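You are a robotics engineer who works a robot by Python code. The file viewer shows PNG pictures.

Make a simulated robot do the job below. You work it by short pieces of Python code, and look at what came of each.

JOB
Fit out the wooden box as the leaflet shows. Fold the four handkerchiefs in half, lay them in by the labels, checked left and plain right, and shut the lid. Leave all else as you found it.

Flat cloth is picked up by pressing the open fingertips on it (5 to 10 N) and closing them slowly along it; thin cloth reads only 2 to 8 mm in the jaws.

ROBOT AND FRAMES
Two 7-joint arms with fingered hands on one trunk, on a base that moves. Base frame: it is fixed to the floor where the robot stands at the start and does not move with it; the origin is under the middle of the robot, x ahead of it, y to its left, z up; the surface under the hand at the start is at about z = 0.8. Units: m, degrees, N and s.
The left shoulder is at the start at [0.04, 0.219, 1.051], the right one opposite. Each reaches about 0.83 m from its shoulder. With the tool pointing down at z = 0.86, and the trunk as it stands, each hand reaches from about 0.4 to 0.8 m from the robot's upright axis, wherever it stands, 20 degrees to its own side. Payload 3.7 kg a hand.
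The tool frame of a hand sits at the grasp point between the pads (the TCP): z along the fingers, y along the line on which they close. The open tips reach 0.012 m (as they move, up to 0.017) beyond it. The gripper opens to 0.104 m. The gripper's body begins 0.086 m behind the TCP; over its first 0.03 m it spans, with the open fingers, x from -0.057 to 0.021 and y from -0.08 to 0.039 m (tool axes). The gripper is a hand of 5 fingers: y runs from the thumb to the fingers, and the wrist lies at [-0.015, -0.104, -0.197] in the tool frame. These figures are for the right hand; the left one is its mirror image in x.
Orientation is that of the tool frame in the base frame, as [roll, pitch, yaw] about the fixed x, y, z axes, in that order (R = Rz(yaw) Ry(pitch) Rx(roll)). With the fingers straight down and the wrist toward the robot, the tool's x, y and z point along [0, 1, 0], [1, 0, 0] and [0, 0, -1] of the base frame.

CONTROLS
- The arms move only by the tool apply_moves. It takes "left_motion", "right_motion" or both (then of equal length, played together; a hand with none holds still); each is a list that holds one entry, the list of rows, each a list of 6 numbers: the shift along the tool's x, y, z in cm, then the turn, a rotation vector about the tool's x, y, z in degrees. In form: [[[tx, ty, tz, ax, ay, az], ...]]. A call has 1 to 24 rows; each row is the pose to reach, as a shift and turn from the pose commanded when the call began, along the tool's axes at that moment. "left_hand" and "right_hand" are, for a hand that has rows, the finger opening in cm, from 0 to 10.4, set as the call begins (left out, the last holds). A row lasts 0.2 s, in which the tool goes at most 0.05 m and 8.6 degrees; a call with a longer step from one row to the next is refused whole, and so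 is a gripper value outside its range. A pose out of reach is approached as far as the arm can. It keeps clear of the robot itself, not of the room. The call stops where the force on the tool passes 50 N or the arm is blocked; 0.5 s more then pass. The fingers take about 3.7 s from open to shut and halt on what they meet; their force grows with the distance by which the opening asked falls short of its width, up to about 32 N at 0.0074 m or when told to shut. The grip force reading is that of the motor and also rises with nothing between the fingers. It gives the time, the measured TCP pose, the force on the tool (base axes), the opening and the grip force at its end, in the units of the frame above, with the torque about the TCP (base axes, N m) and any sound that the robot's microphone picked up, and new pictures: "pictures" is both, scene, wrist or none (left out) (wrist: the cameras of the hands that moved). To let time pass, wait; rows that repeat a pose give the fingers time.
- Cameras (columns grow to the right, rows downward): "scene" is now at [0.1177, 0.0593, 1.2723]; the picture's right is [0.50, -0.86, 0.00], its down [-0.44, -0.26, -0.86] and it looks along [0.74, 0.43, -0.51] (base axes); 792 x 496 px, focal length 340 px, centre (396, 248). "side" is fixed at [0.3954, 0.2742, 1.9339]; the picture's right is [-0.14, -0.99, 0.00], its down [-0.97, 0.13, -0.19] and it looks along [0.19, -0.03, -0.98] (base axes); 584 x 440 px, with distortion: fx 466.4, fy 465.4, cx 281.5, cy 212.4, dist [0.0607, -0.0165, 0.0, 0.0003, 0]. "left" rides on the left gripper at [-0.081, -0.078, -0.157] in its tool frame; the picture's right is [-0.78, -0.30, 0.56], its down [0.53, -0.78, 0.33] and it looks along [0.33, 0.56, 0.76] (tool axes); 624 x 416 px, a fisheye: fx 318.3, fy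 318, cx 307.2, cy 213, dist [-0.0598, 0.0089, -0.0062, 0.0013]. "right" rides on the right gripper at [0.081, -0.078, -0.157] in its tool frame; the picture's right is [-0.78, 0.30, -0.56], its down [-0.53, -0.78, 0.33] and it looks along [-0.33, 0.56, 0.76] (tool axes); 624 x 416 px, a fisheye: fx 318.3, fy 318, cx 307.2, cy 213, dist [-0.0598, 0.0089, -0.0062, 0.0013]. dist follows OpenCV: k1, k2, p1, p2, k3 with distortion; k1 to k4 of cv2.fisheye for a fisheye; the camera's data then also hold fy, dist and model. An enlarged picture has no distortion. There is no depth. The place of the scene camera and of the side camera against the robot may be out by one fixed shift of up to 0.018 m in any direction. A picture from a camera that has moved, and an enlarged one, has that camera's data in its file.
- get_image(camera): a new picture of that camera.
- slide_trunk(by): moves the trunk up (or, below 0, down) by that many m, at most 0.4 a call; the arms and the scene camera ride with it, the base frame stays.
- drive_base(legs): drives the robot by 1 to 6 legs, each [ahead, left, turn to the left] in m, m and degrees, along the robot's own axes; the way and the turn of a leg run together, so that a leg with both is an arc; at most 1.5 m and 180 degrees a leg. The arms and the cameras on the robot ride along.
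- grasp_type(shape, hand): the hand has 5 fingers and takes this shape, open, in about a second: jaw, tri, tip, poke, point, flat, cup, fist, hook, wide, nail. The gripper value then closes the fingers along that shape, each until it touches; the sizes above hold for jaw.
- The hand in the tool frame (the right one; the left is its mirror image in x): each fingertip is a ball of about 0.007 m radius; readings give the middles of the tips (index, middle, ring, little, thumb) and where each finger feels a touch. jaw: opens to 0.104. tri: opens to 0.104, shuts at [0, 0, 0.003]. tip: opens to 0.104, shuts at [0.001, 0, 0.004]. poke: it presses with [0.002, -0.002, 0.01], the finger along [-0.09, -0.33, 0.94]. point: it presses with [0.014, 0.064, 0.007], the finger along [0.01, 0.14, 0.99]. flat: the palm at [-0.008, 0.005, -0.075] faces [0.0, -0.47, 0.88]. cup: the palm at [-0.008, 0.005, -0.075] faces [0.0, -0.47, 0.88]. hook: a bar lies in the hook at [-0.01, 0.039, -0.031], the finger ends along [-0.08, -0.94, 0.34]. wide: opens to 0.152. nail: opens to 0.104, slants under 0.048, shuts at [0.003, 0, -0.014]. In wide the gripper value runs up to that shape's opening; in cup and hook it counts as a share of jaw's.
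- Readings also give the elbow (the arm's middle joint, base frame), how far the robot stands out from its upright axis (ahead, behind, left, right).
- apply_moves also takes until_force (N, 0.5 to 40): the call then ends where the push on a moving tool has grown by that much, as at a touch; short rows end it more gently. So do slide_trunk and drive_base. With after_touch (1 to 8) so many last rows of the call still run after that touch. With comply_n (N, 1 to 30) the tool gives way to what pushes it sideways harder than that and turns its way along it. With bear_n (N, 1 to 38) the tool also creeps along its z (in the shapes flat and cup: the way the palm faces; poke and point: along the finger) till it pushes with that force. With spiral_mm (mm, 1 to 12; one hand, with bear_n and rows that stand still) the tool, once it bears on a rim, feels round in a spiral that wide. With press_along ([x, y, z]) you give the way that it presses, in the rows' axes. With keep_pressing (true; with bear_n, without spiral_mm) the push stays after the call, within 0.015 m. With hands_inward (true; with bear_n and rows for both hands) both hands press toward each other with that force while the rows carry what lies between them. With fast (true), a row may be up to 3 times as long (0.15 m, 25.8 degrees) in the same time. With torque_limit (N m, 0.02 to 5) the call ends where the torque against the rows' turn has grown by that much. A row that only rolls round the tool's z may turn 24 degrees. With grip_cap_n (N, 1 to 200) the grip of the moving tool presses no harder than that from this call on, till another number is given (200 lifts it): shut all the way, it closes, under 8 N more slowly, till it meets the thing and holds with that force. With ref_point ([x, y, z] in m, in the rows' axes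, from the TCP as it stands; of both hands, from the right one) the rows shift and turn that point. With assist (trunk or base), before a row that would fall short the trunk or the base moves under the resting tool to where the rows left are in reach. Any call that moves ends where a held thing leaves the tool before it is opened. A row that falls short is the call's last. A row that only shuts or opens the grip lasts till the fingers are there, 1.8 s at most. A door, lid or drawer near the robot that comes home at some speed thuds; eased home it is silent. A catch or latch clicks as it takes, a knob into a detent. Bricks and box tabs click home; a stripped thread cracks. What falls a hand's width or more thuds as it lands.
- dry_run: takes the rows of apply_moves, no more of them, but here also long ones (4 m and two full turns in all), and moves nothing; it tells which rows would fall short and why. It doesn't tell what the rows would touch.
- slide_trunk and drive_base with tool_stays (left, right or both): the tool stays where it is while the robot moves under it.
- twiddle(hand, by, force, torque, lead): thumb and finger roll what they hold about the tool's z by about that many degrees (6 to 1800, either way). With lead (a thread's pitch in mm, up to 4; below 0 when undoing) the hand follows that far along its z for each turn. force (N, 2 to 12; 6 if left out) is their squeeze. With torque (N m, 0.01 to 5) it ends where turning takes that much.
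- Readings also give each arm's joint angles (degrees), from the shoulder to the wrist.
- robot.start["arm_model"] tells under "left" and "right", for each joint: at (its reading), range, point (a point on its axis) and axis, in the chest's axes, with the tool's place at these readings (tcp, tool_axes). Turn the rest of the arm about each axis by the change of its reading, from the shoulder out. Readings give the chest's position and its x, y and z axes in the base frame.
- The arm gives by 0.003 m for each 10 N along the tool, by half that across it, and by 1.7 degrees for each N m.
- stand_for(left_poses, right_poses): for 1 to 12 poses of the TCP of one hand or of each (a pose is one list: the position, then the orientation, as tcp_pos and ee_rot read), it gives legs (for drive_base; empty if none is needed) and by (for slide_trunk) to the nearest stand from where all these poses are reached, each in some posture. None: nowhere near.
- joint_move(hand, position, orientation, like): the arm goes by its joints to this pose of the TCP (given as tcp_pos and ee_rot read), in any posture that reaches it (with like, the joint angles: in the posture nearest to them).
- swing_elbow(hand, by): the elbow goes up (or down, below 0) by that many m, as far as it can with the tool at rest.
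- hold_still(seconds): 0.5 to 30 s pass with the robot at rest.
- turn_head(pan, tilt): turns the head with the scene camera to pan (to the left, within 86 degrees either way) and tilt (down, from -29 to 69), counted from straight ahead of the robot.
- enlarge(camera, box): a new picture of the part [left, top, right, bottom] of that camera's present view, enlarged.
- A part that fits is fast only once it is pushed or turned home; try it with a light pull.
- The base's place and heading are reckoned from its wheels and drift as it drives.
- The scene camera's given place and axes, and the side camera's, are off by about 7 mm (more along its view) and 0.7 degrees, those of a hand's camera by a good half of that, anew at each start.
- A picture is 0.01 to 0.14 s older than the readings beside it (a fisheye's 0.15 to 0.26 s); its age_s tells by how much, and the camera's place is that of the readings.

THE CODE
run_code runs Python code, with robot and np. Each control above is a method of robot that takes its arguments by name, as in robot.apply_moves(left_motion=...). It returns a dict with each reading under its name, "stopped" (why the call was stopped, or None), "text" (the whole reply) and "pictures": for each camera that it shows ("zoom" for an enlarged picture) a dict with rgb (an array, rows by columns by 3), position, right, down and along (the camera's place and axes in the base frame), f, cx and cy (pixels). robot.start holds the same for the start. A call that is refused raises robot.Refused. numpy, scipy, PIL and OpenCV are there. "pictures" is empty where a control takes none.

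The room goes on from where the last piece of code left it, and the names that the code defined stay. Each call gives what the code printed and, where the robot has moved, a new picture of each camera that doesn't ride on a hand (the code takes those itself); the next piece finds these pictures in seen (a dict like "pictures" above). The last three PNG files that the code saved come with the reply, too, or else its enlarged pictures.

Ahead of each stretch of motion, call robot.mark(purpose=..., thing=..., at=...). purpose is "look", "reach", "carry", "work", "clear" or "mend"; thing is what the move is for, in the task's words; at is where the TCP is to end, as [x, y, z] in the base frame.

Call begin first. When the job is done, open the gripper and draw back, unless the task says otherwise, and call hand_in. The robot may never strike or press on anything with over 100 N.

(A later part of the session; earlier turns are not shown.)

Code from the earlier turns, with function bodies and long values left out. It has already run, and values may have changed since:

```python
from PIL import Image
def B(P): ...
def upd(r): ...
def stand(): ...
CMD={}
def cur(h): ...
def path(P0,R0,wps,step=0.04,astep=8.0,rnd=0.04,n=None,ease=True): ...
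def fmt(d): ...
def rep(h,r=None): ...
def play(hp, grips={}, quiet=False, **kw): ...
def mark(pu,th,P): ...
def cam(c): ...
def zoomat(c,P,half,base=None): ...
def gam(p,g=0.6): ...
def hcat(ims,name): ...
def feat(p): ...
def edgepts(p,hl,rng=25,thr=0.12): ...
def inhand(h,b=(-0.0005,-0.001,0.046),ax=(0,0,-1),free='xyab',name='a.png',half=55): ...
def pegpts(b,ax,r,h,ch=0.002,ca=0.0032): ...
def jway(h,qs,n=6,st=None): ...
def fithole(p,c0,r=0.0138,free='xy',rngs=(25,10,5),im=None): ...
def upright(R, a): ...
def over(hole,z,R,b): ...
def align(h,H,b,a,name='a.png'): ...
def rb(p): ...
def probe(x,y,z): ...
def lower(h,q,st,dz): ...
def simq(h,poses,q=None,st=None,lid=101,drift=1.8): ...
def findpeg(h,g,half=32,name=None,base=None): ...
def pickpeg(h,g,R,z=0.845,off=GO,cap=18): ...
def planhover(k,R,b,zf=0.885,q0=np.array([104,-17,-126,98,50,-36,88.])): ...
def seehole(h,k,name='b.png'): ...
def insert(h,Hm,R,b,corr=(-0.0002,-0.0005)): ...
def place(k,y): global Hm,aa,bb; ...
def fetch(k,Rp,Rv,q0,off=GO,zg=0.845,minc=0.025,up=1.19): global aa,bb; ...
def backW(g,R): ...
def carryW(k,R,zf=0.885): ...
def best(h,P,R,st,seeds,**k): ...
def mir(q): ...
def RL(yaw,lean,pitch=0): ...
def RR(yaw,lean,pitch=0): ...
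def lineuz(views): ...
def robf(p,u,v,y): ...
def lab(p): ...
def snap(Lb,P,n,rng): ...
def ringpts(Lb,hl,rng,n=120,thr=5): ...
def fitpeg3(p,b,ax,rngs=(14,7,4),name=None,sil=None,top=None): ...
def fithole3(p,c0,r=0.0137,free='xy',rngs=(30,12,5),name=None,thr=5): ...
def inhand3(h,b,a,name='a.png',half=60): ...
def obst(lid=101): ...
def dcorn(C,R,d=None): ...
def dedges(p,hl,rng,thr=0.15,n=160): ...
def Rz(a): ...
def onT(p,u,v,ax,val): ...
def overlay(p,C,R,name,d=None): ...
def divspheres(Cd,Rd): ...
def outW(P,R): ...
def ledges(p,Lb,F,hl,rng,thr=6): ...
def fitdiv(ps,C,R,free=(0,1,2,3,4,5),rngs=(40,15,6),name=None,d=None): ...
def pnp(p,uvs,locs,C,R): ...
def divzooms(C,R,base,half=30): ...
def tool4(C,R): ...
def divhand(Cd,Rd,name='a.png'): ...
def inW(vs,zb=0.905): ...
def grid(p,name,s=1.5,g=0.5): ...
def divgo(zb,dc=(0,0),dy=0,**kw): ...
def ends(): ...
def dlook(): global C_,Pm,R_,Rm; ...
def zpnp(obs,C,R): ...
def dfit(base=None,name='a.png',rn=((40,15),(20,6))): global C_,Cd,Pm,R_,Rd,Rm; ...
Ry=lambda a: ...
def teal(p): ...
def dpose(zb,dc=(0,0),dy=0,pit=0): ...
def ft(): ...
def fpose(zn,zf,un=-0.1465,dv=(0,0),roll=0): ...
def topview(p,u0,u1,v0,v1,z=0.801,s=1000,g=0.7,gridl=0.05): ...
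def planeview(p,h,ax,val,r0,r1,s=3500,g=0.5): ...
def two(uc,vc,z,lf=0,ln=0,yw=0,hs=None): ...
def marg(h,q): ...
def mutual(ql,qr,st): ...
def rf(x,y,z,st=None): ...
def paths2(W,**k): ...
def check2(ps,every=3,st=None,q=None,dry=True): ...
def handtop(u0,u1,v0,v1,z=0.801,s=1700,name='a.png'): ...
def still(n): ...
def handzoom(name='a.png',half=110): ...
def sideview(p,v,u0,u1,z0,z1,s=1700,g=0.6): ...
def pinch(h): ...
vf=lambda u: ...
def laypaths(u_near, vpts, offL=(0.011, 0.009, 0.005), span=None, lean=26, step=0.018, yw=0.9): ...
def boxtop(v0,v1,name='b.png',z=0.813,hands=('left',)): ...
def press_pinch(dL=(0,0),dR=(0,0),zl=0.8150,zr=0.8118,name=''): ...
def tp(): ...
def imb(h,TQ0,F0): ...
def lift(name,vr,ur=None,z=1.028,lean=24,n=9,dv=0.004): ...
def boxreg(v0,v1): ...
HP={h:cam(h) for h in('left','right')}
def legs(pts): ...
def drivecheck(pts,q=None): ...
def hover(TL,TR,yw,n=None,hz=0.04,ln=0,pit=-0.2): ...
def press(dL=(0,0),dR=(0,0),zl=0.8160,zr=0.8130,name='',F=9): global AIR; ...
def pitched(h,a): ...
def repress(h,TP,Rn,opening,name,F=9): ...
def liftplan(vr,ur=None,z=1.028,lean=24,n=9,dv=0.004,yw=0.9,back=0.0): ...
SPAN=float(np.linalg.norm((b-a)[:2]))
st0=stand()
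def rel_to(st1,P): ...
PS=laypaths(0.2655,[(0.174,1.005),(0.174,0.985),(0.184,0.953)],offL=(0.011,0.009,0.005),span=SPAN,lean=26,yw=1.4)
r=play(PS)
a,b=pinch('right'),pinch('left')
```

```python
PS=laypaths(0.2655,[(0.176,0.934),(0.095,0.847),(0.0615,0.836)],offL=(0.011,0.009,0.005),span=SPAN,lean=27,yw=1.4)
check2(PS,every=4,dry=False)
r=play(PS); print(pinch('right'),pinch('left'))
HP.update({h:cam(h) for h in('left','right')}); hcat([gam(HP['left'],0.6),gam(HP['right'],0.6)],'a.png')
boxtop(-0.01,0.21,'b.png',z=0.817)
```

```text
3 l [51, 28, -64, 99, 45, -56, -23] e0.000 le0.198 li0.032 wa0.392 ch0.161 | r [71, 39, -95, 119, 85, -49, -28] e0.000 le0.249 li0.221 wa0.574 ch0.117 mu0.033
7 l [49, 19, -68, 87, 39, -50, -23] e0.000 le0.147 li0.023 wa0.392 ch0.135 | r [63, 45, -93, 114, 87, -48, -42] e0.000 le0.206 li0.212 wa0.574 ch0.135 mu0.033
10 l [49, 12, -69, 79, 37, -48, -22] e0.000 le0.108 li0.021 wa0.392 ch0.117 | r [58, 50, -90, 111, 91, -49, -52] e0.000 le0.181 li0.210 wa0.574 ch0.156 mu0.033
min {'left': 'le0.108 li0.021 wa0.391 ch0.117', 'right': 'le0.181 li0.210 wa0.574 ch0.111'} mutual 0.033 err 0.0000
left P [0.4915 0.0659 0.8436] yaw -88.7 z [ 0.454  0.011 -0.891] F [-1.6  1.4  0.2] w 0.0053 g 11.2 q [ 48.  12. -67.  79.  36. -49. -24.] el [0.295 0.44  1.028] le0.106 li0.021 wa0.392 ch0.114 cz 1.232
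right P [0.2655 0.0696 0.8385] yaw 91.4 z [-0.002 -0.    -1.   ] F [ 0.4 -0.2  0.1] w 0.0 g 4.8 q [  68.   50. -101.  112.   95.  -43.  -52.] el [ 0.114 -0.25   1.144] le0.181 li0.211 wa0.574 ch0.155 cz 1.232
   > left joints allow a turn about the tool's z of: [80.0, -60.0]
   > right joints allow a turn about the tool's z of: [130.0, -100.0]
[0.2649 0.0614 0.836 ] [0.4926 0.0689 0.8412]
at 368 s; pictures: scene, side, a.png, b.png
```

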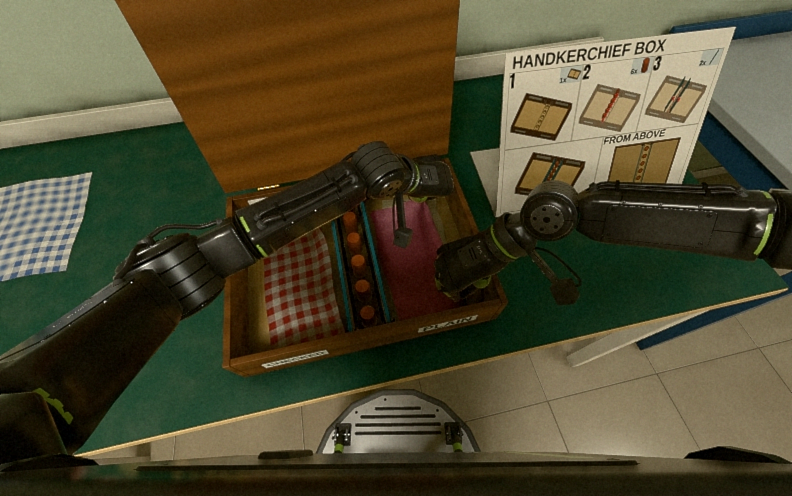

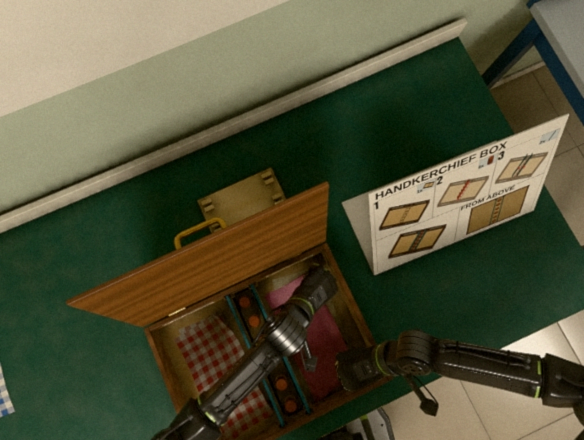

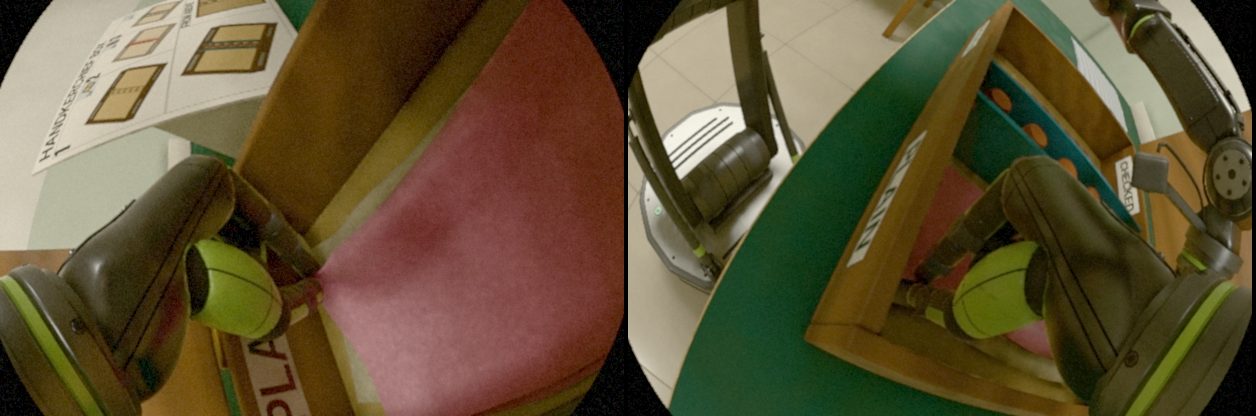

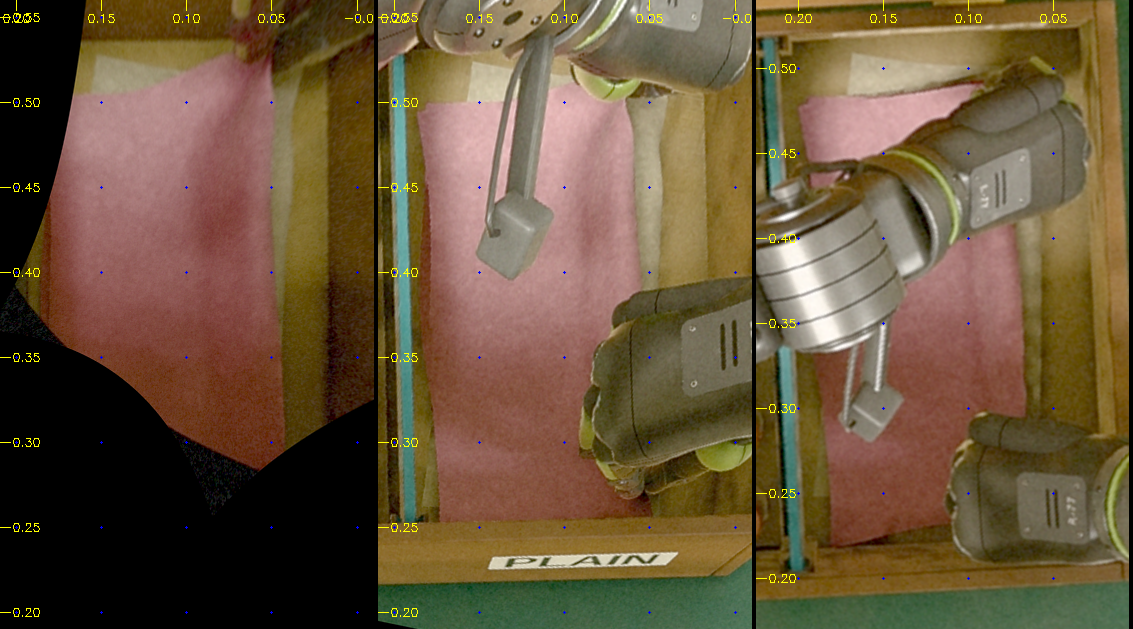

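```python
ds=[[0,.001,0],[0,.002,0],[0,.003,.001],[0,.003,.008],[0,.003,.025],[0,.004,.05],[0,.008,.075],[0,.018,.098],[0,.03,.112]]
PS={h:[(cur(h)[0]+d,cur(h)[1]) for d in ds] for h in('left','right')}
mark('clear','pink handkerchief',PS['left'][-1][0])
r=play(PS,{'left':2.0,'right':2.0})
HP.update({h:cam(h) for h in('left','right')}); hcat([gam(HP['left'],0.6),gam(HP['right'],0.6)],'a.png')
boxtop(-0.01,0.21,'b.png',z=0.817,hands=('left','right'))
```

```text
left P [0.4913 0.0976 0.9561] yaw -88.6 z [ 0.454  0.008 -0.891] F [-1.5  0.9  0.6] w 0.0175 g 0.0 q [ 56.  18. -62.  95.  44. -64. -21.] el [0.321 0.472 1.067] le0.145 li0.043 wa0.393 ch0.144 cz 1.232
right P [0.2657 0.1002 0.9507] yaw 91.3 z [-0.002 -0.002 -1.   ] F [ 0.2 -0.3  0.1] w 0.0196 g 0.1 q [ 80.  49. -95. 122.  99. -51. -37.] el [ 0.13  -0.251  1.192] le0.246 li0.230 wa0.574 ch0.131 cz 1.232
   > left joints allow a turn about the tool's z of: [160.0, -70.0]
   > right joints allow a turn about the tool's z of: [70.0, -100.0]
at 371 s; pictures: scene, side, a.png, b.png
```

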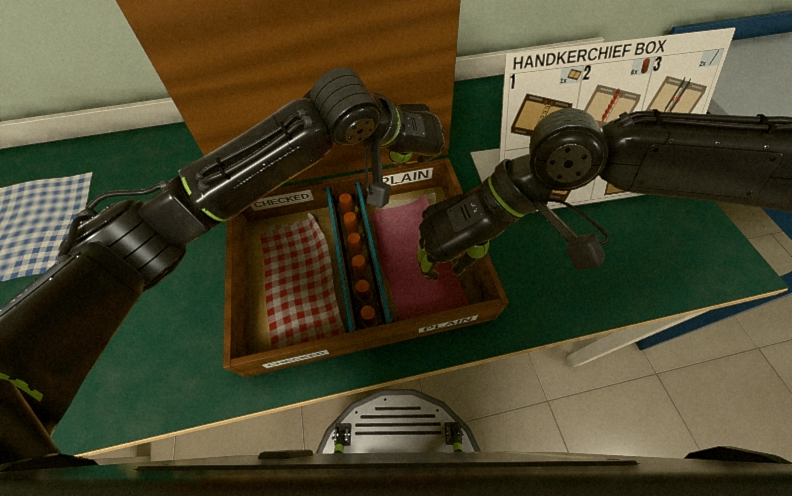

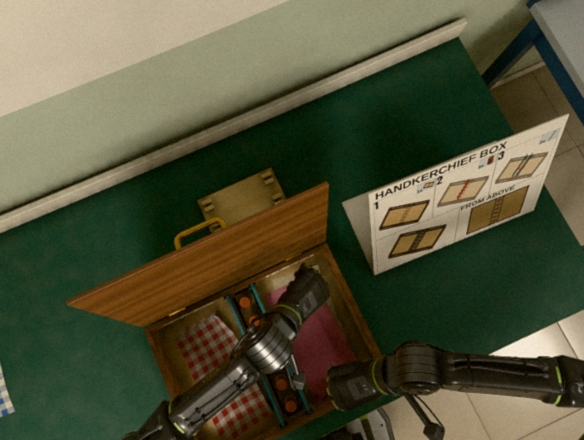

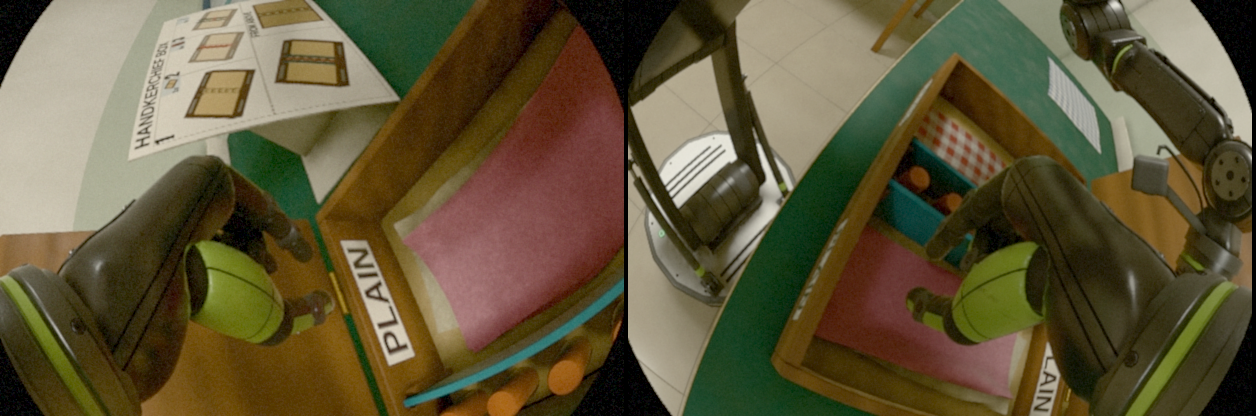

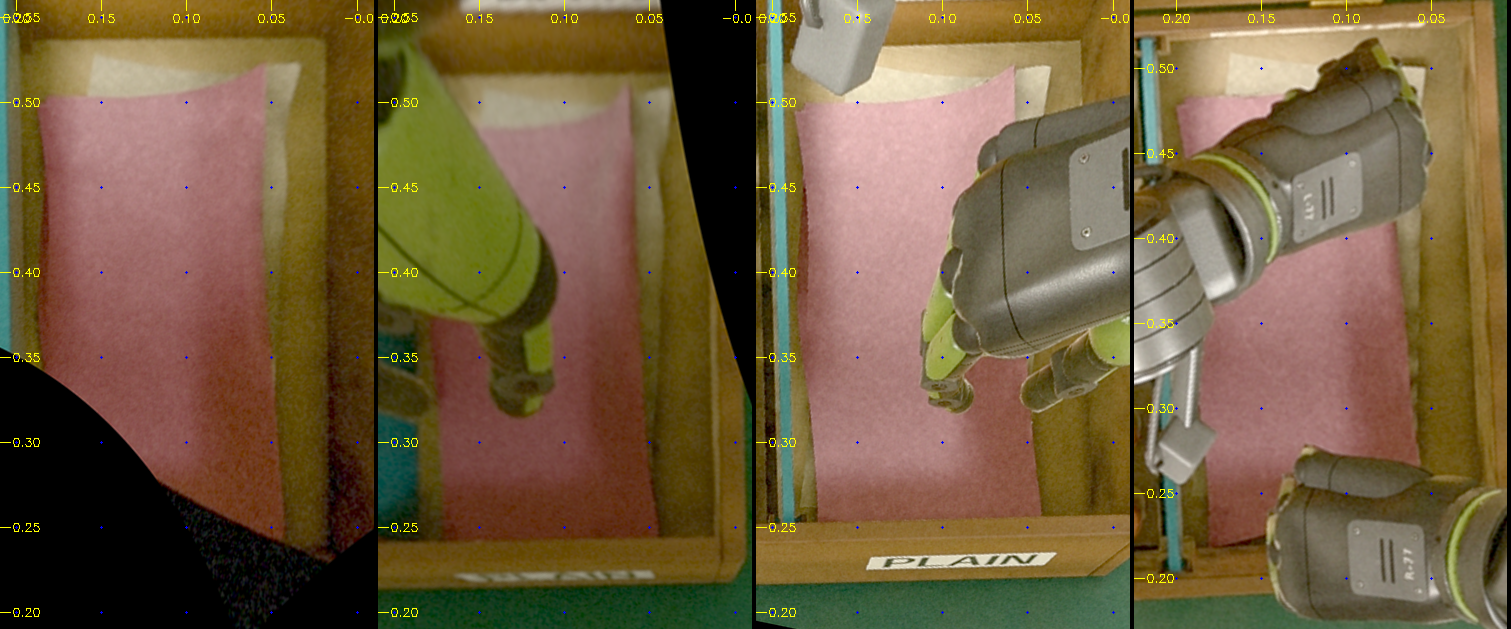

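```python
st0=stand(); print(st0)
def rel_to(st1,P):
    d=Rz(-st0[2])@(np.array(P)-[st0[0],st0[1],0]); return Rz(st1[2])@d+[st1[0],st1[1],0]
TRb=np.array([0.500,0.917]); TLb=np.array([0.729,0.927]); ywb=2.5
for st1 in[(0.18,0.755,0),(0.18,0.755,6),(0.17,0.755,12),(0.16,0.755,6)]:
    st1=st1+(st0[3],); print('==',st1,'leg d %.3f'%np.hypot(st1[0]-0.2,st1[1]-1.09))
    PS={}
    for h in('left','right'):
        P,R=cur(h); P1=rel_to(st1,P); R1=Rz(st1[2]-st0[2])@R
        Rn=RL(-90+ywb,0,-0.2) if h=='left' else RR(90+ywb,0,-0.2); Rl=RL(-90+ywb,24) if h=='left' else RR(90+ywb,0)
        t=TLb if h=='left' else TRb
        PS[h]=path(P1,R1,[(np.r_[t,0.853],Rn),(np.r_[t,0.812],Rn),(np.r_[t,0.87],Rn),(np.r_[t+[-0.03,-0.08],1.03],Rl)],step=0.03,n=24)
    check2(PS,every=6,st=st1,dry=False)
```

```text
(np.float64(-0.02938513281872835), np.float64(0.23661784372533218), np.float64(-11.669999693472038), np.float64(1.2320000000000002))
== (0.18, 0.755, 0, np.float64(1.2320000000000002)) leg d 0.336
5 l [54, 30, -59, 82, 75, -62, -48] e0.000 le0.896 li0.378 wa0.140 ch0.171 | r [70, 27, -94, 112, 77, -49, -14] e0.000 le0.449 li0.019 wa0.330 ch0.122 mu0.073
11 l [54, 28, -54, 55, 91, -73, -76] e0.000 le0.997 li0.476 wa0.118 ch0.167 | r [60, 6, -93, 92, 63, -48, -6] e0.000 le0.552 li0.036 wa0.337 ch0.124 mu0.105
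17 l [54, 35, -51, 79, 86, -72, -61] e0.000 le0.960 li0.438 wa0.141 ch0.185 | r [64, 10, -86, 105, 65, -59, 0] e0.000 le0.531 li0.017 wa0.343 ch0.106 mu0.085
23 l [60, 38, -52, 104, 74, -69, -42] e0.000 le0.899 li0.368 wa0.181 ch0.197 | r [74, 19, -76, 121, 77, -69, 7] e0.000 le0.490 li0.001 wa0.331 ch0.085 mu0.045
min {'left': 'le0.789 li0.275 wa0.117 ch0.149', 'right': 'le0.380 li0.001 wa0.323 ch0.085'} mutual 0.037 err 0.0000
== (0.18, 0.755, 6, np.float64(1.2320000000000002)) leg d 0.336
5 l [57, 24, -59, 73, 79, -64, -56] e0.000 le0.934 li0.415 wa0.136 ch0.160 | r [69, 29, -94, 113, 75, -48, -11] e0.000 le0.469 li-0.011 wa0.323 ch0.125 mu0.081
11 l [58, 17, -55, 44, 89, -75, -81] e0.000 le0.998 li0.478 wa0.117 ch0.148 | r [59, 12, -93, 96, 59, -48, 0] e0.000 le0.553 li0.025 wa0.332 ch0.135 mu0.107
17 l [57, 26, -52, 75, 83, -74, -62] e0.000 le0.954 li0.431 wa0.145 ch0.168 | r [64, 17, -85, 111, 63, -59, 5] e0.000 le0.526 li-0.001 wa0.319 ch0.110 mu0.081
23 l [62, 30, -54, 98, 74, -70, -46] e0.000 le0.899 li0.368 wa0.181 ch0.180 | r [74, 25, -75, 126, 75, -69, 12] e0.000 le0.491 li-0.020 wa0.309 ch0.084 mu0.045
min {'left': 'le0.842 li0.323 wa0.117 ch0.148', 'right': 'le0.398 li-0.021 wa0.308 ch0.084'} mutual 0.038 err 0.0000
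== (0.17, 0.755, 12, np.float64(1.2320000000000002)) leg d 0.336
5 l [60, 15, -59, 57, 83, -68, -67] e0.000 le0.966 li0.445 wa0.136 ch0.145 | r [69, 31, -94, 113, 73, -47, -9] e0.000 le0.492 li-0.028 wa0.305 ch0.132 mu0.091
11 l [66, 1, -54, 20, 88, -77, -93] e0.000 le0.997 li0.476 wa0.119 ch0.129 | r [59, 18, -91, 99, 57, -48, 3] e0.000 le0.554 li0.020 wa0.319 ch0.148 mu0.110
17 l [61, 16, -52, 66, 80, -76, -67] e0.000 le0.949 li0.425 wa0.148 ch0.149 | r [64, 24, -83, 115, 62, -59, 9] e0.000 le0.524 li-0.010 wa0.306 ch0.119 mu0.078
23 l [64, 19, -54, 88, 74, -72, -52] e0.000 le0.899 li0.368 wa0.181 ch0.161 | r [73, 32, -74, 129, 74, -69, 14] e0.000 le0.492 li-0.031 wa0.298 ch0.091 mu0.045
min {'left': 'le0.892 li0.367 wa0.118 ch0.125', 'right': 'le0.426 li-0.031 wa0.298 ch0.091'} mutual 0.039 err 0.0004
== (0.16, 0.755, 6, np.float64(1.2320000000000002)) leg d 0.337
5 l [58, 22, -59, 69, 79, -64, -58] e0.000 le0.932 li0.411 wa0.144 ch0.158 | r [70, 29, -94, 111, 77, -48, -14] e0.000 le0.471 li0.008 wa0.332 ch0.135 mu0.081
11 l [62, 11, -53, 30, 88, -76, -89] e0.000 le0.998 li0.478 wa0.117 ch0.142 | r [60, 12, -92, 93, 63, -47, -5] e0.000 le0.555 li0.037 wa0.337 ch0.136 mu0.107
17 l [59, 23, -50, 68, 82, -76, -66] e0.000 le0.954 li0.431 wa0.145 ch0.161 | r [65, 17, -84, 107, 66, -58, 1] e0.000 le0.527 li0.012 wa0.337 ch0.130 mu0.081
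23 l [62, 27, -52, 92, 74, -71, -50] e0.000 le0.899 li0.368 wa0.181 ch0.174 | r [74, 26, -75, 122, 77, -68, 8] e0.000 le0.489 li-0.000 wa0.329 ch0.104 mu0.045
min {'left': 'le0.839 li0.316 wa0.117 ch0.142', 'right': 'le0.402 li-0.001 wa0.326 ch0.104'} mutual 0.038 err 0.0000
at 371 s; pictures: none, as the robot has not moved
```

```python
def evalstand(st1,ln=0,lift_d=(-0.03,0.0),lf=0):
    st1=tuple(st1)+(st0[3],); PS={}
    for h in('left','right'):
        P,R=cur(h); P1=rel_to(st1,P); R1=Rz(st1[2]-st0[2])@R
        Rn=RL(-90+ywb,lf,-0.2) if h=='left' else RR(90+ywb,ln,-0.2); Rl=RL(-90+ywb,24) if h=='left' else RR(90+ywb,0)
        t=TLb if h=='left' else TRb
        PS[h]=path(P1,R1,[(np.r_[t,0.853],Rn),(np.r_[t,0.812],Rn),(np.r_[t,0.87],Rn),(np.r_[t+lift_d,1.03],Rl)],step=0.03,n=20)
    o={h:simq(h,p,None,st1) for h,p in PS.items()}
    mu=min(mutual(o['left'][i][0],o['right'][i][0],st1) for i in range(20))
    print(st1[:3],'leg %.3f'%np.hypot(st1[0]-0.2,st1[1]-1.09),{h:fmt({k:min(x[2][k] for x in o[h]) for k in o[h][0][2]}) for h in PS},'mu %.3f'%mu,'err %.4f'%max(x[1] for h in PS for x in o[h]))
    print('     ',[o[h][9][0].round(0).astype(int).tolist() for h in PS],[o[h][-1][0].round(0).astype(int).tolist() for h in PS])
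for st1 in[(0.16,0.755,0),(0.15,0.755,0),(0.17,0.755,-6),(0.15,0.755,-6),(0.16,0.755,-11.7),(0.14,0.76,-11.7),(0.14,0.77,-3)]:
    evalstand(st1,lift_d=(-0.02,-0.03))
print([ (j['range']) for j in robot.start['arm_model']['right']['joints']] if 'joints' in robot.start['arm_model']['right'] else robot.start['arm_model']['right'].keys())
```

```text
(0.16, 0.755, 0) leg 0.337 {'left': 'le0.789 li0.269 wa0.117 ch0.149', 'right': 'le0.387 li0.025 wa0.337 ch0.115'} mu 0.038 err 0.0000
      [[57, 24, -54, 47, 91, -74, -80], [62, 7, -94, 90, 68, -47, -10]] [[59, 41, -48, 96, 80, -70, -54], [76, 10, -77, 108, 78, -67, 3]]
(0.15, 0.755, 0) leg 0.339 {'left': 'le0.787 li0.265 wa0.117 ch0.149', 'right': 'le0.390 li0.034 wa0.337 ch0.123'} mu 0.038 err 0.0000
      [[58, 22, -54, 42, 91, -74, -82], [62, 6, -93, 88, 70, -47, -12]] [[60, 39, -47, 93, 80, -71, -55], [76, 10, -77, 106, 79, -67, 1]]
(0.17, 0.755, -6) leg 0.336 {'left': 'le0.737 li0.223 wa0.117 ch0.150', 'right': 'le0.377 li0.037 wa0.337 ch0.099'} mu 0.037 err 0.0000
      [[51, 37, -53, 65, 92, -70, -70], [63, 2, -94, 89, 70, -49, -13]] [[55, 52, -45, 104, 82, -67, -49], [75, 4, -77, 105, 78, -68, 0]]
(0.15, 0.755, -6) leg 0.339 {'left': 'le0.734 li0.214 wa0.117 ch0.150', 'right': 'le0.386 li0.055 wa0.337 ch0.108'} mu 0.037 err 0.0000
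      [[53, 34, -53, 58, 92, -71, -74], [63, 1, -93, 85, 74, -49, -17]] [[56, 49, -45, 99, 82, -68, -52], [76, 3, -77, 101, 80, -68, -4]]
(0.16, 0.755, -11.7) leg 0.337 {'left': 'le0.685 li0.170 wa0.118 ch0.150', 'right': 'le0.386 li0.066 wa0.338 ch0.097'} mu 0.036 err 0.0000
      [[48, 45, -51, 73, 93, -67, -66], [63, -3, -94, 85, 75, -50, -19]] [[51, 60, -42, 107, 84, -64, -49], [75, -3, -77, 99, 81, -69, -7]]
(0.14, 0.76, -11.7) leg 0.335 {'left': 'le0.687 li0.165 wa0.118 ch0.150', 'right': 'le0.401 li0.086 wa0.338 ch0.097'} mu 0.036 err 0.0000
      [[50, 42, -51, 67, 93, -68, -68], [64, -3, -93, 81, 78, -50, -24]] [[53, 57, -42, 102, 83, -66, -51], [75, -2, -76, 95, 83, -69, -11]]
(0.14, 0.77, -3) leg 0.326 {'left': 'le0.774 li0.249 wa0.118 ch0.149', 'right': 'le0.404 li0.055 wa0.337 ch0.121'} mu 0.037 err 0.0000
      [[57, 24, -53, 45, 91, -73, -80], [63, 5, -93, 86, 74, -48, -18]] [[59, 41, -47, 93, 79, -70, -53], [76, 9, -76, 104, 81, -67, -4]]
dict_keys(['at', 'range', 'point', 'axis', 'slides', 'tcp', 'tool_axes'])
at 371 s; pictures: none, as the robot has not moved
```

```python
for pts in([(-0.03,0.62,-9),(0.15,0.755,-6)],[(-0.03,0.64,-7),(0.15,0.755,-6)],[(-0.03,0.66,-6),(0.15,0.755,-6)],[(-0.035,0.60,-6),(0.0,0.69,-6),(0.15,0.755,-6)]):
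    drivecheck(pts)
```

```text
{'lleaf': 0.145, 'llid': 0.033, 'lwall': 0.201, 'lchest': 0.144, 'rleaf': 0.246, 'rlid': 0.074, 'rwall': 0.372, 'rchest': 0.131}
{'lleaf': 0.145, 'llid': 0.031, 'lwall': 0.201, 'lchest': 0.144, 'rleaf': 0.246, 'rlid': 0.074, 'rwall': 0.372, 'rchest': 0.131}
{'lleaf': 0.145, 'llid': 0.029, 'lwall': 0.201, 'lchest': 0.144, 'rleaf': 0.246, 'rlid': 0.074, 'rwall': 0.372, 'rchest': 0.131}
{'lleaf': 0.145, 'llid': 0.033, 'lwall': 0.201, 'lchest': 0.144, 'rleaf': 0.246, 'rlid': 0.074, 'rwall': 0.372, 'rchest': 0.131}
at 371 s; pictures: none, as the robot has not moved
```

```python
pts=[(-0.042,0.62,-9),(0.15,0.755,-6)]
drivecheck(pts)
mark('reach','blue-checked handkerchief',[0.73,0.925,0.85])
r=upd(robot.drive_base(legs=legs(pts))); CMD.clear()
print(r['stopped'],stand())
for h in('left','right'): rep(h)
sc=cam('scene'); zc=zoomat('scene',B([0.62,0.92,0.80]),110)
Image.fromarray(topview(zc,0.42,0.82,0.73,1.12,z=0.801,s=2000,g=0.7)).save('a.png')
handtop(0.42,0.82,0.73,1.12,s=1500,name='b.png')
```

```text
{'lleaf': 0.145, 'llid': 0.043, 'lwall': 0.201, 'lchest': 0.144, 'rleaf': 0.246, 'rlid': 0.074, 'rwall': 0.372, 'rchest': 0.131}
None (np.float64(0.14717634828547177), np.float64(0.7458693468063651), np.float64(-6.3903940508592925), np.float64(1.2321000000000002))
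left P [0.6784 0.6544 0.9558] yaw -83.3 z [ 0.45   0.05  -0.892] F [-1.5  1.2  0. ] w 0.0175 g 0.1 q [ 56.  18. -62.  95.  44. -64. -21.] el [0.474 1.012 1.067] le0.703 li0.183 wa0.204 ch0.144 cz 1.232
right P [0.453 0.637 0.95 ] yaw 96.6 z [-0.003 -0.002 -1.   ] F [ 0.2 -0.   0. ] w 0.0196 g 0.1 q [ 80.  49. -95. 122.  99. -51. -37.] el [0.351 0.274 1.191] le0.378 li0.073 wa0.377 ch0.131 cz 1.232
at 376 s; pictures: scene, side, a.png, b.png
```

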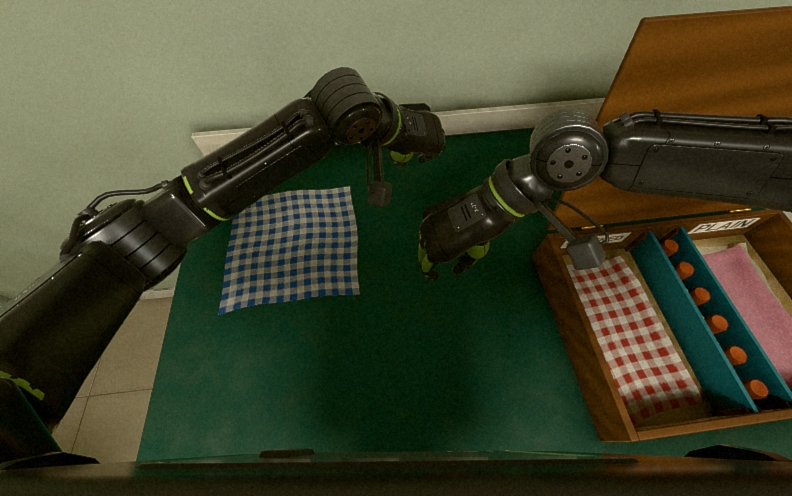

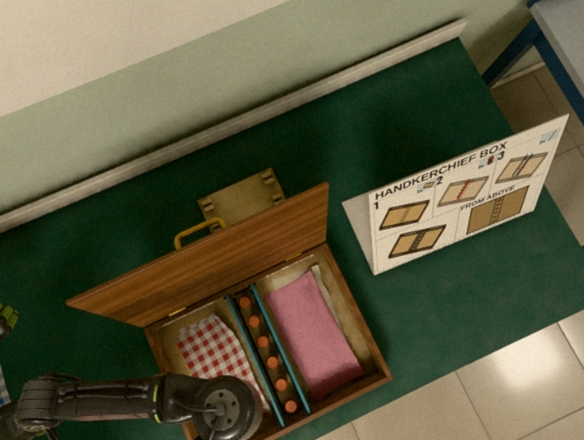

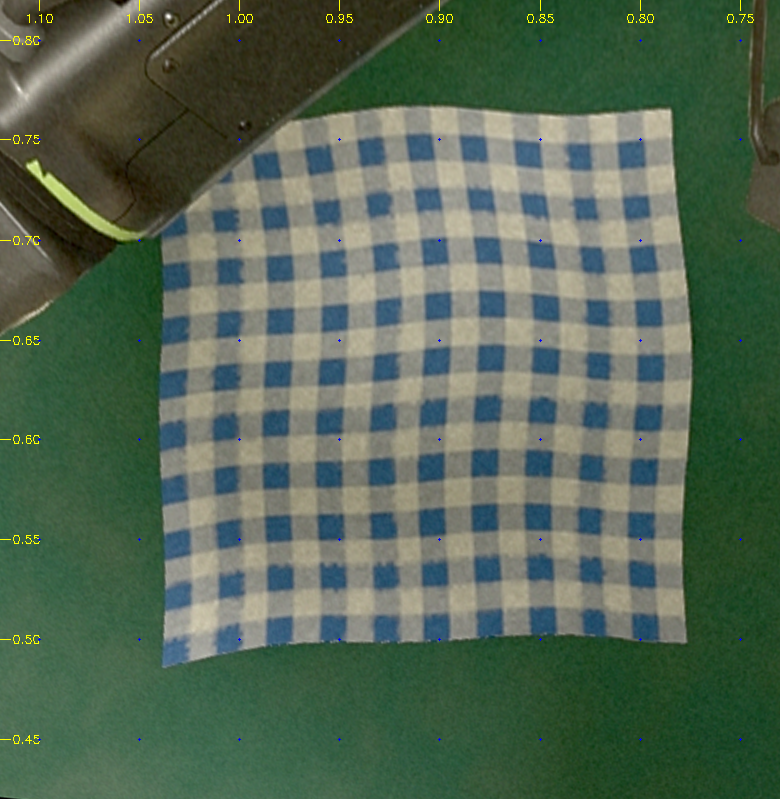

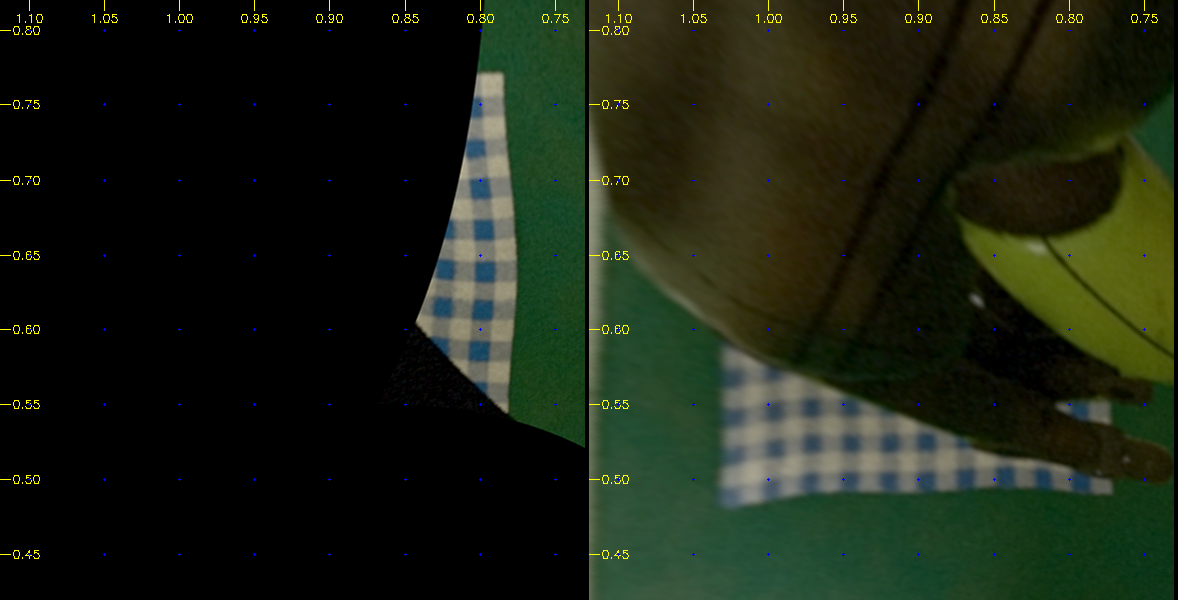

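```python
TL=np.array([0.751,0.916]); TR=np.array([0.511,0.909])
PS=hover(TL,TR,1.7)
check2(PS,every=4)
```

```text
3 l [55, 29, -59, 87, 66, -60, -39] e0.000 le0.806 li0.289 wa0.167 ch0.170 | r [73, 30, -94, 112, 85, -49, -23] e0.000 le0.414 li0.072 wa0.359 ch0.135 mu0.060
7 l [55, 33, -54, 66, 87, -67, -65] e0.000 le0.920 li0.404 wa0.125 ch0.179 | r [67, 10, -93, 94, 77, -49, -18] e0.000 le0.500 li0.061 wa0.340 ch0.143 mu0.094
10 l [59, 28, -51, 41, 93, -76, -83] e0.000 le0.990 li0.475 wa0.094 ch0.174 | r [62, -3, -92, 78, 75, -49, -20] e0.000 le0.567 li0.082 wa0.328 ch0.111 mu0.116
min {'left': 'le0.721 li0.202 wa0.094 ch0.150', 'right': 'le0.380 li0.061 wa0.328 ch0.111'} mutual 0.037 err 0.0001
every row is in reach
left fingertips at the last pose, as now bent (base frame): [[0.503, 1.058, 0.849], [0.506, 1.081, 0.9], [0.521, 1.088, 0.909], [0.531, 1.092, 0.915], [0.494, 1.092, 0.85]]
right fingertips at the last pose, as now bent (base frame): [[0.263, 1.024, 0.846], [0.277, 1.006, 0.897
at 376 s; pictures: scene, side
```

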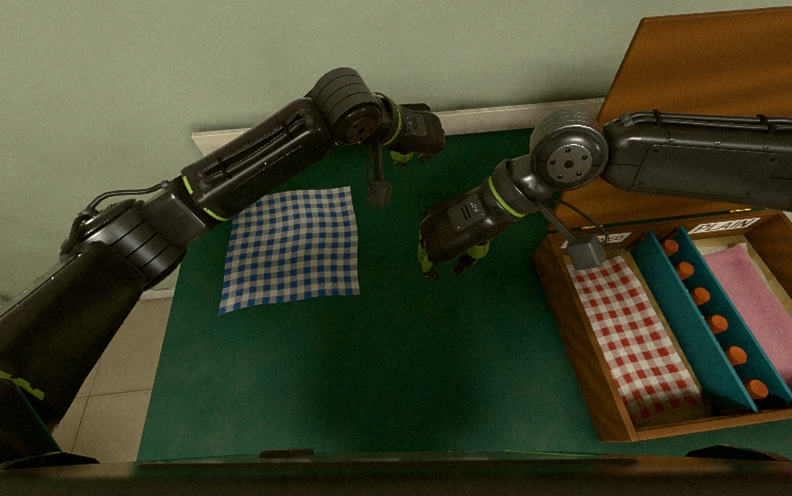

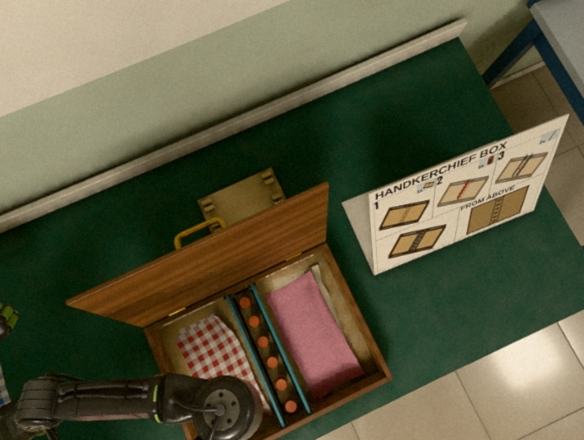

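```python
print(robot.start['arm_model']['left']['range'])
P2={h:PS[h]+[(PS[h][-1][0]-[0,0,d],PS[h][-1][1]) for d in(0.015,0.03,0.04,0.047)] for h in PS}
check2(P2,every=13)
for du,dz in[(0.015,0),(0,-0.02),(0.015,-0.02)]:
    s=np.array(stand())+[du,0,0,dz]; print(du,dz); check2(P2,every=99,st=tuple(s),dry=False)
```

```text
[[-66.0, 170.0], [-23.0, 147.0], [-147.0, 147.0], [2.0, 144.0], [-164.0, 164.0], [-115.0, 115.0], [-172.0, 172.0]]
12 l [58, 25, -50, 34, 91, -75, -88] e0.000 le0.993 li0.478 wa0.094 ch0.165 | r [58, -4, -92, 74, 74, -48, -24] e0.000 le0.572 li0.091 wa0.328 ch0.102 mu0.116
14 l [58, 22, -48, 28, 90, -74, -92] e0.000 le0.995 li0.479 wa0.094 ch0.159 | r [56, -4, -91, 71, 73, -47, -27] e0.000 le0.576 li0.097 wa0.328 ch0.095 mu0.116
min {'left': 'le0.721 li0.202 wa0.094 ch0.150', 'right': 'le0.380 li0.061 wa0.328 ch0.095'} mutual 0.037 err 0.0001
every row is in reach
left fingertips at the last pose, as now bent (base frame): [[0.504, 1.058, 0.802], [0.506, 1.081, 0.853], [0.521, 1.088, 0.862], [0.531, 1.092, 0.868], [0.494, 1.092, 0.803]]
right fingertips at the last pose, as now bent (base frame): [[0.263, 1.024, 0.799], [0.278, 1.006, 0.
0.015 0
14 l [54, 27, -50, 40, 91, -73, -87] e0.000 le0.995 li0.479 wa0.094 ch0.165 | r [55, -3, -92, 75, 70, -47, -23] e0.000 le0.568 li0.083 wa0.328 ch0.096 mu0.116
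min {'left': 'le0.721 li0.202 wa0.094 ch0.150', 'right': 'le0.372 li0.047 wa0.328 ch0.096'} mutual 0.037 err 0.0000
0 -0.02
14 l [57, 25, -48, 35, 90, -76, -88] e0.000 le0.995 li0.479 wa0.094 ch0.165 | r [58, -4, -91, 74, 73, -49, -24] e0.000 le0.570 li0.087 wa0.328 ch0.101 mu0.116
min {'left': 'le0.721 li0.202 wa0.094 ch0.153', 'right': 'le0.375 li0.055 wa0.328 ch0.101'} mutual 0.037 err 0.0001
0.015 -0.02
14 l [54, 29, -49, 44, 91, -74, -83] e0.000 le0.995 li0.479 wa0.094 ch0.170 | r [58, -3, -92, 78, 70, -48, -20] e0.000 le0.563 li0.073 wa0.328 ch0.102 mu0.116
min {'left': 'le0.721 li0.202 wa0.094 ch0.153', 'right': 'le0.368 li0.041 wa0.328 ch0.102'} mutual 0.037 err 0.0000
at 376 s; pictures: scene, side
```

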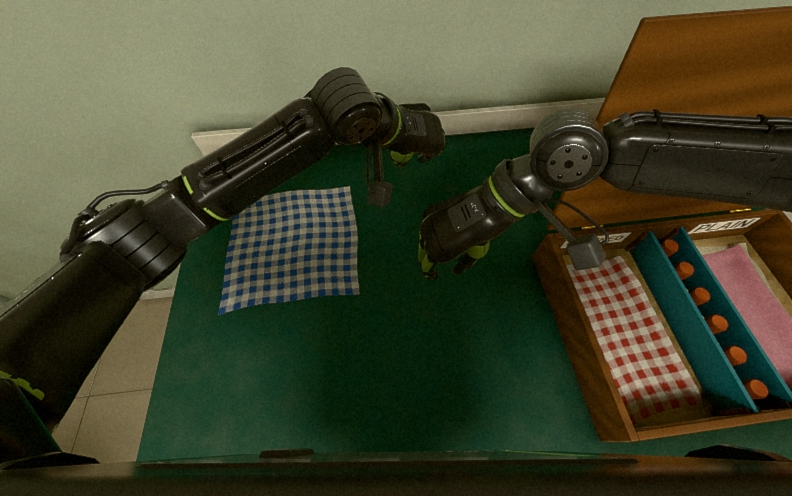

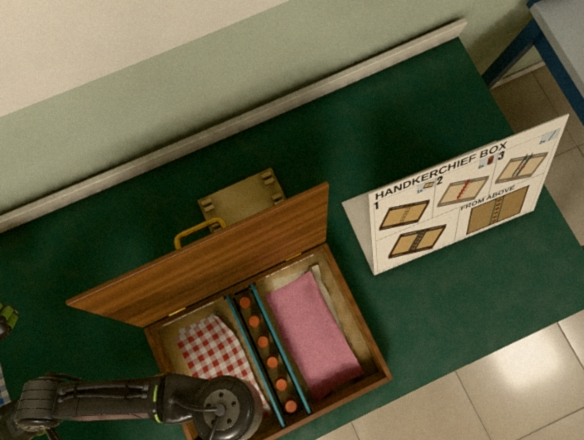

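```python
mark('reach','blue-checked handkerchief',np.r_[TL,0.813])
r=play(PS,{'left':3.9,'right':3.9}); tp()
handtop(0.45,0.81,0.75,1.07,s=2000,name='a.png')
print(pinch('left'),pinch('right'))
```

```text
left P [0.7513 0.9164 0.8531] yaw -88.4 z [ 0.003  0.004 -1.   ] F [-0.6  0.6 -0.2] w 0.0364 g 0.0 q [ 58.  28. -49.  42.  91. -77. -82.] el [0.472 1.066 1.093] le0.989 li0.474 wa0.094 ch0.173 cz 1.232
right P [0.5108 0.9082 0.8501] yaw 91.8 z [-0.002 -0.005 -1.   ] F [ 0.2 -0.3 -0.1] w 0.0378 g 0.1 q [ 67.  -2. -96.  79.  79. -45. -19.] el [0.449 0.525 1.105] le0.566 li0.076 wa0.327 ch0.119 cz 1.232
   > left joints allow a turn about the tool's z of: [10.0, -190.0]
   > right joints allow a turn about the tool's z of: [100.0, -50.0]
[[[-0.0006, 0.0275, 0.0041], [0.0002, -0.0279, 0.0028]], [[0.0007, 0.0273, 0.0038], [0.0, -0.0277, 0.0034]]]
[0.7511 0.9166 0.8497] [0.5104 0.9079 0.8465]
at 379 s; pictures: scene, side, a.png
```

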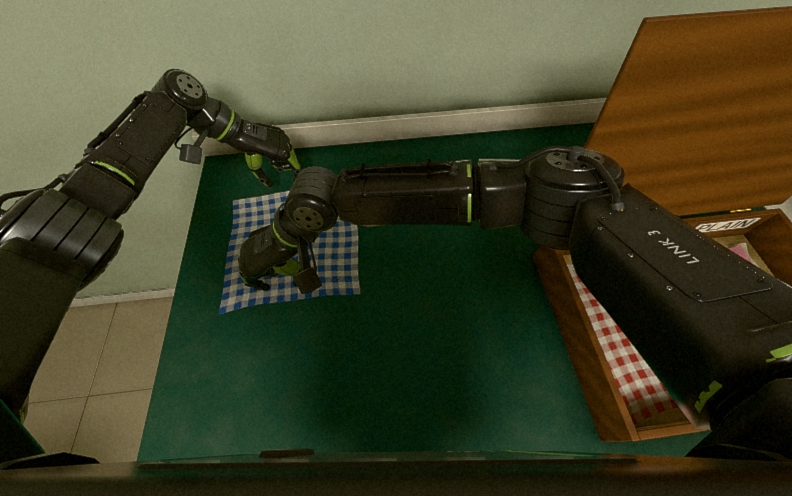

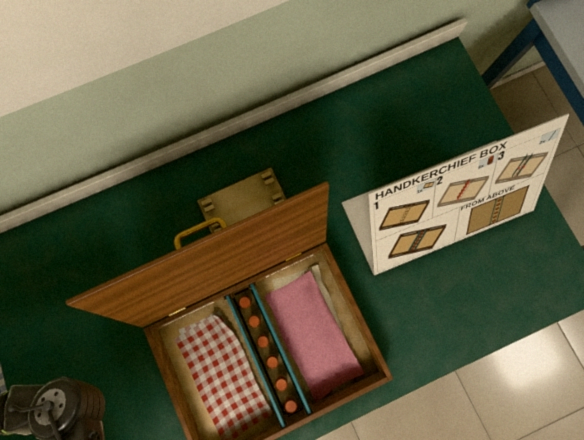

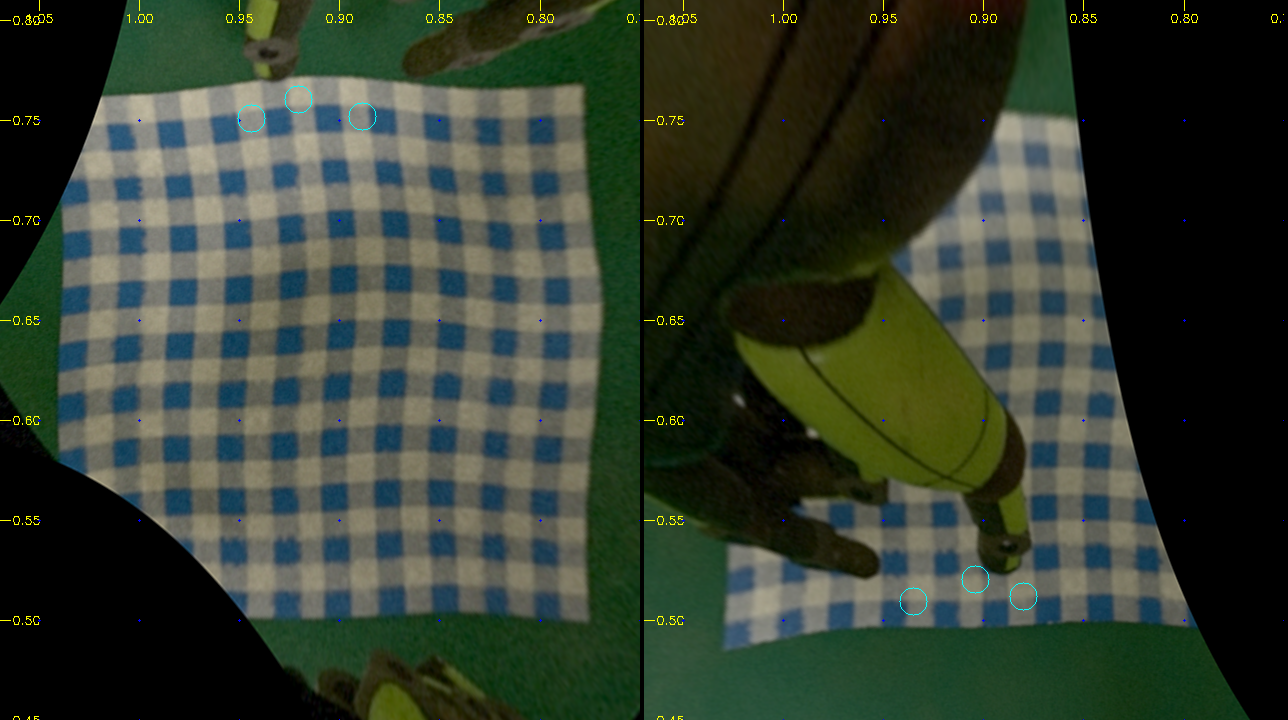

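```python
c=press(dL=(0.000,-0.003),dR=(0.005,-0.0015),name='blue-checked handkerchief',F=8)
handtop(0.45,0.81,0.75,1.07,s=2000,name='a.png')
```

```text
left P [0.7512 0.9119 0.8122] yaw -88.5 z [ 0.005 -0.002 -1.   ] F [-2.4  1.   7.2] w 0.0395 g 0.0 q [ 58.  23. -49.  31.  90. -74. -90.] el [0.478 1.04  1.085] le0.990 li0.474 wa0.095 ch0.161 cz 1.232
right P [0.5157 0.9077 0.8095] yaw 91.9 z [ 0.    -0.003 -1.   ] F [-0.1 -1.3  7.7] w 0.0392 g 0.0 q [ 60.  -4. -94.  72.  77. -45. -26.] el [0.432 0.535 1.072] le0.574 li0.092 wa0.323 ch0.104 cz 1.232
   > left_mean force: [-1.68, 0.67, 5.04]
   > left_touch: [[-0.0032, 0.028, 0.0121], -, -, -, -]
   > right_mean force: [0.39, -0.92, 6.09]
   > right_touch: [[0.003, 0.0286, 0.0121], -, -, -, -]
   > left joints allow a turn about the tool's z of: [0.0, -190.0]
   > right joints allow a turn about the tool's z of: [90.0, -40.0]
[[[-0.0005, 0.0256, 0.0041], [0.0003, -0.0269, 0.0035]], [[0.0, 0.0261, 0.0036], [0.0001, -0.0288, 0.0032]]]
left F [-1.8  0.5  7.4] tq [-0.066 -0.014 -0.04 ] centre of load dv -0.0096
right F [-0.4 -1.   7.8] tq [-0.061  0.005  0.02 ] centre of load dv -0.0063
at 382 s; pictures: scene, side, a.png
```

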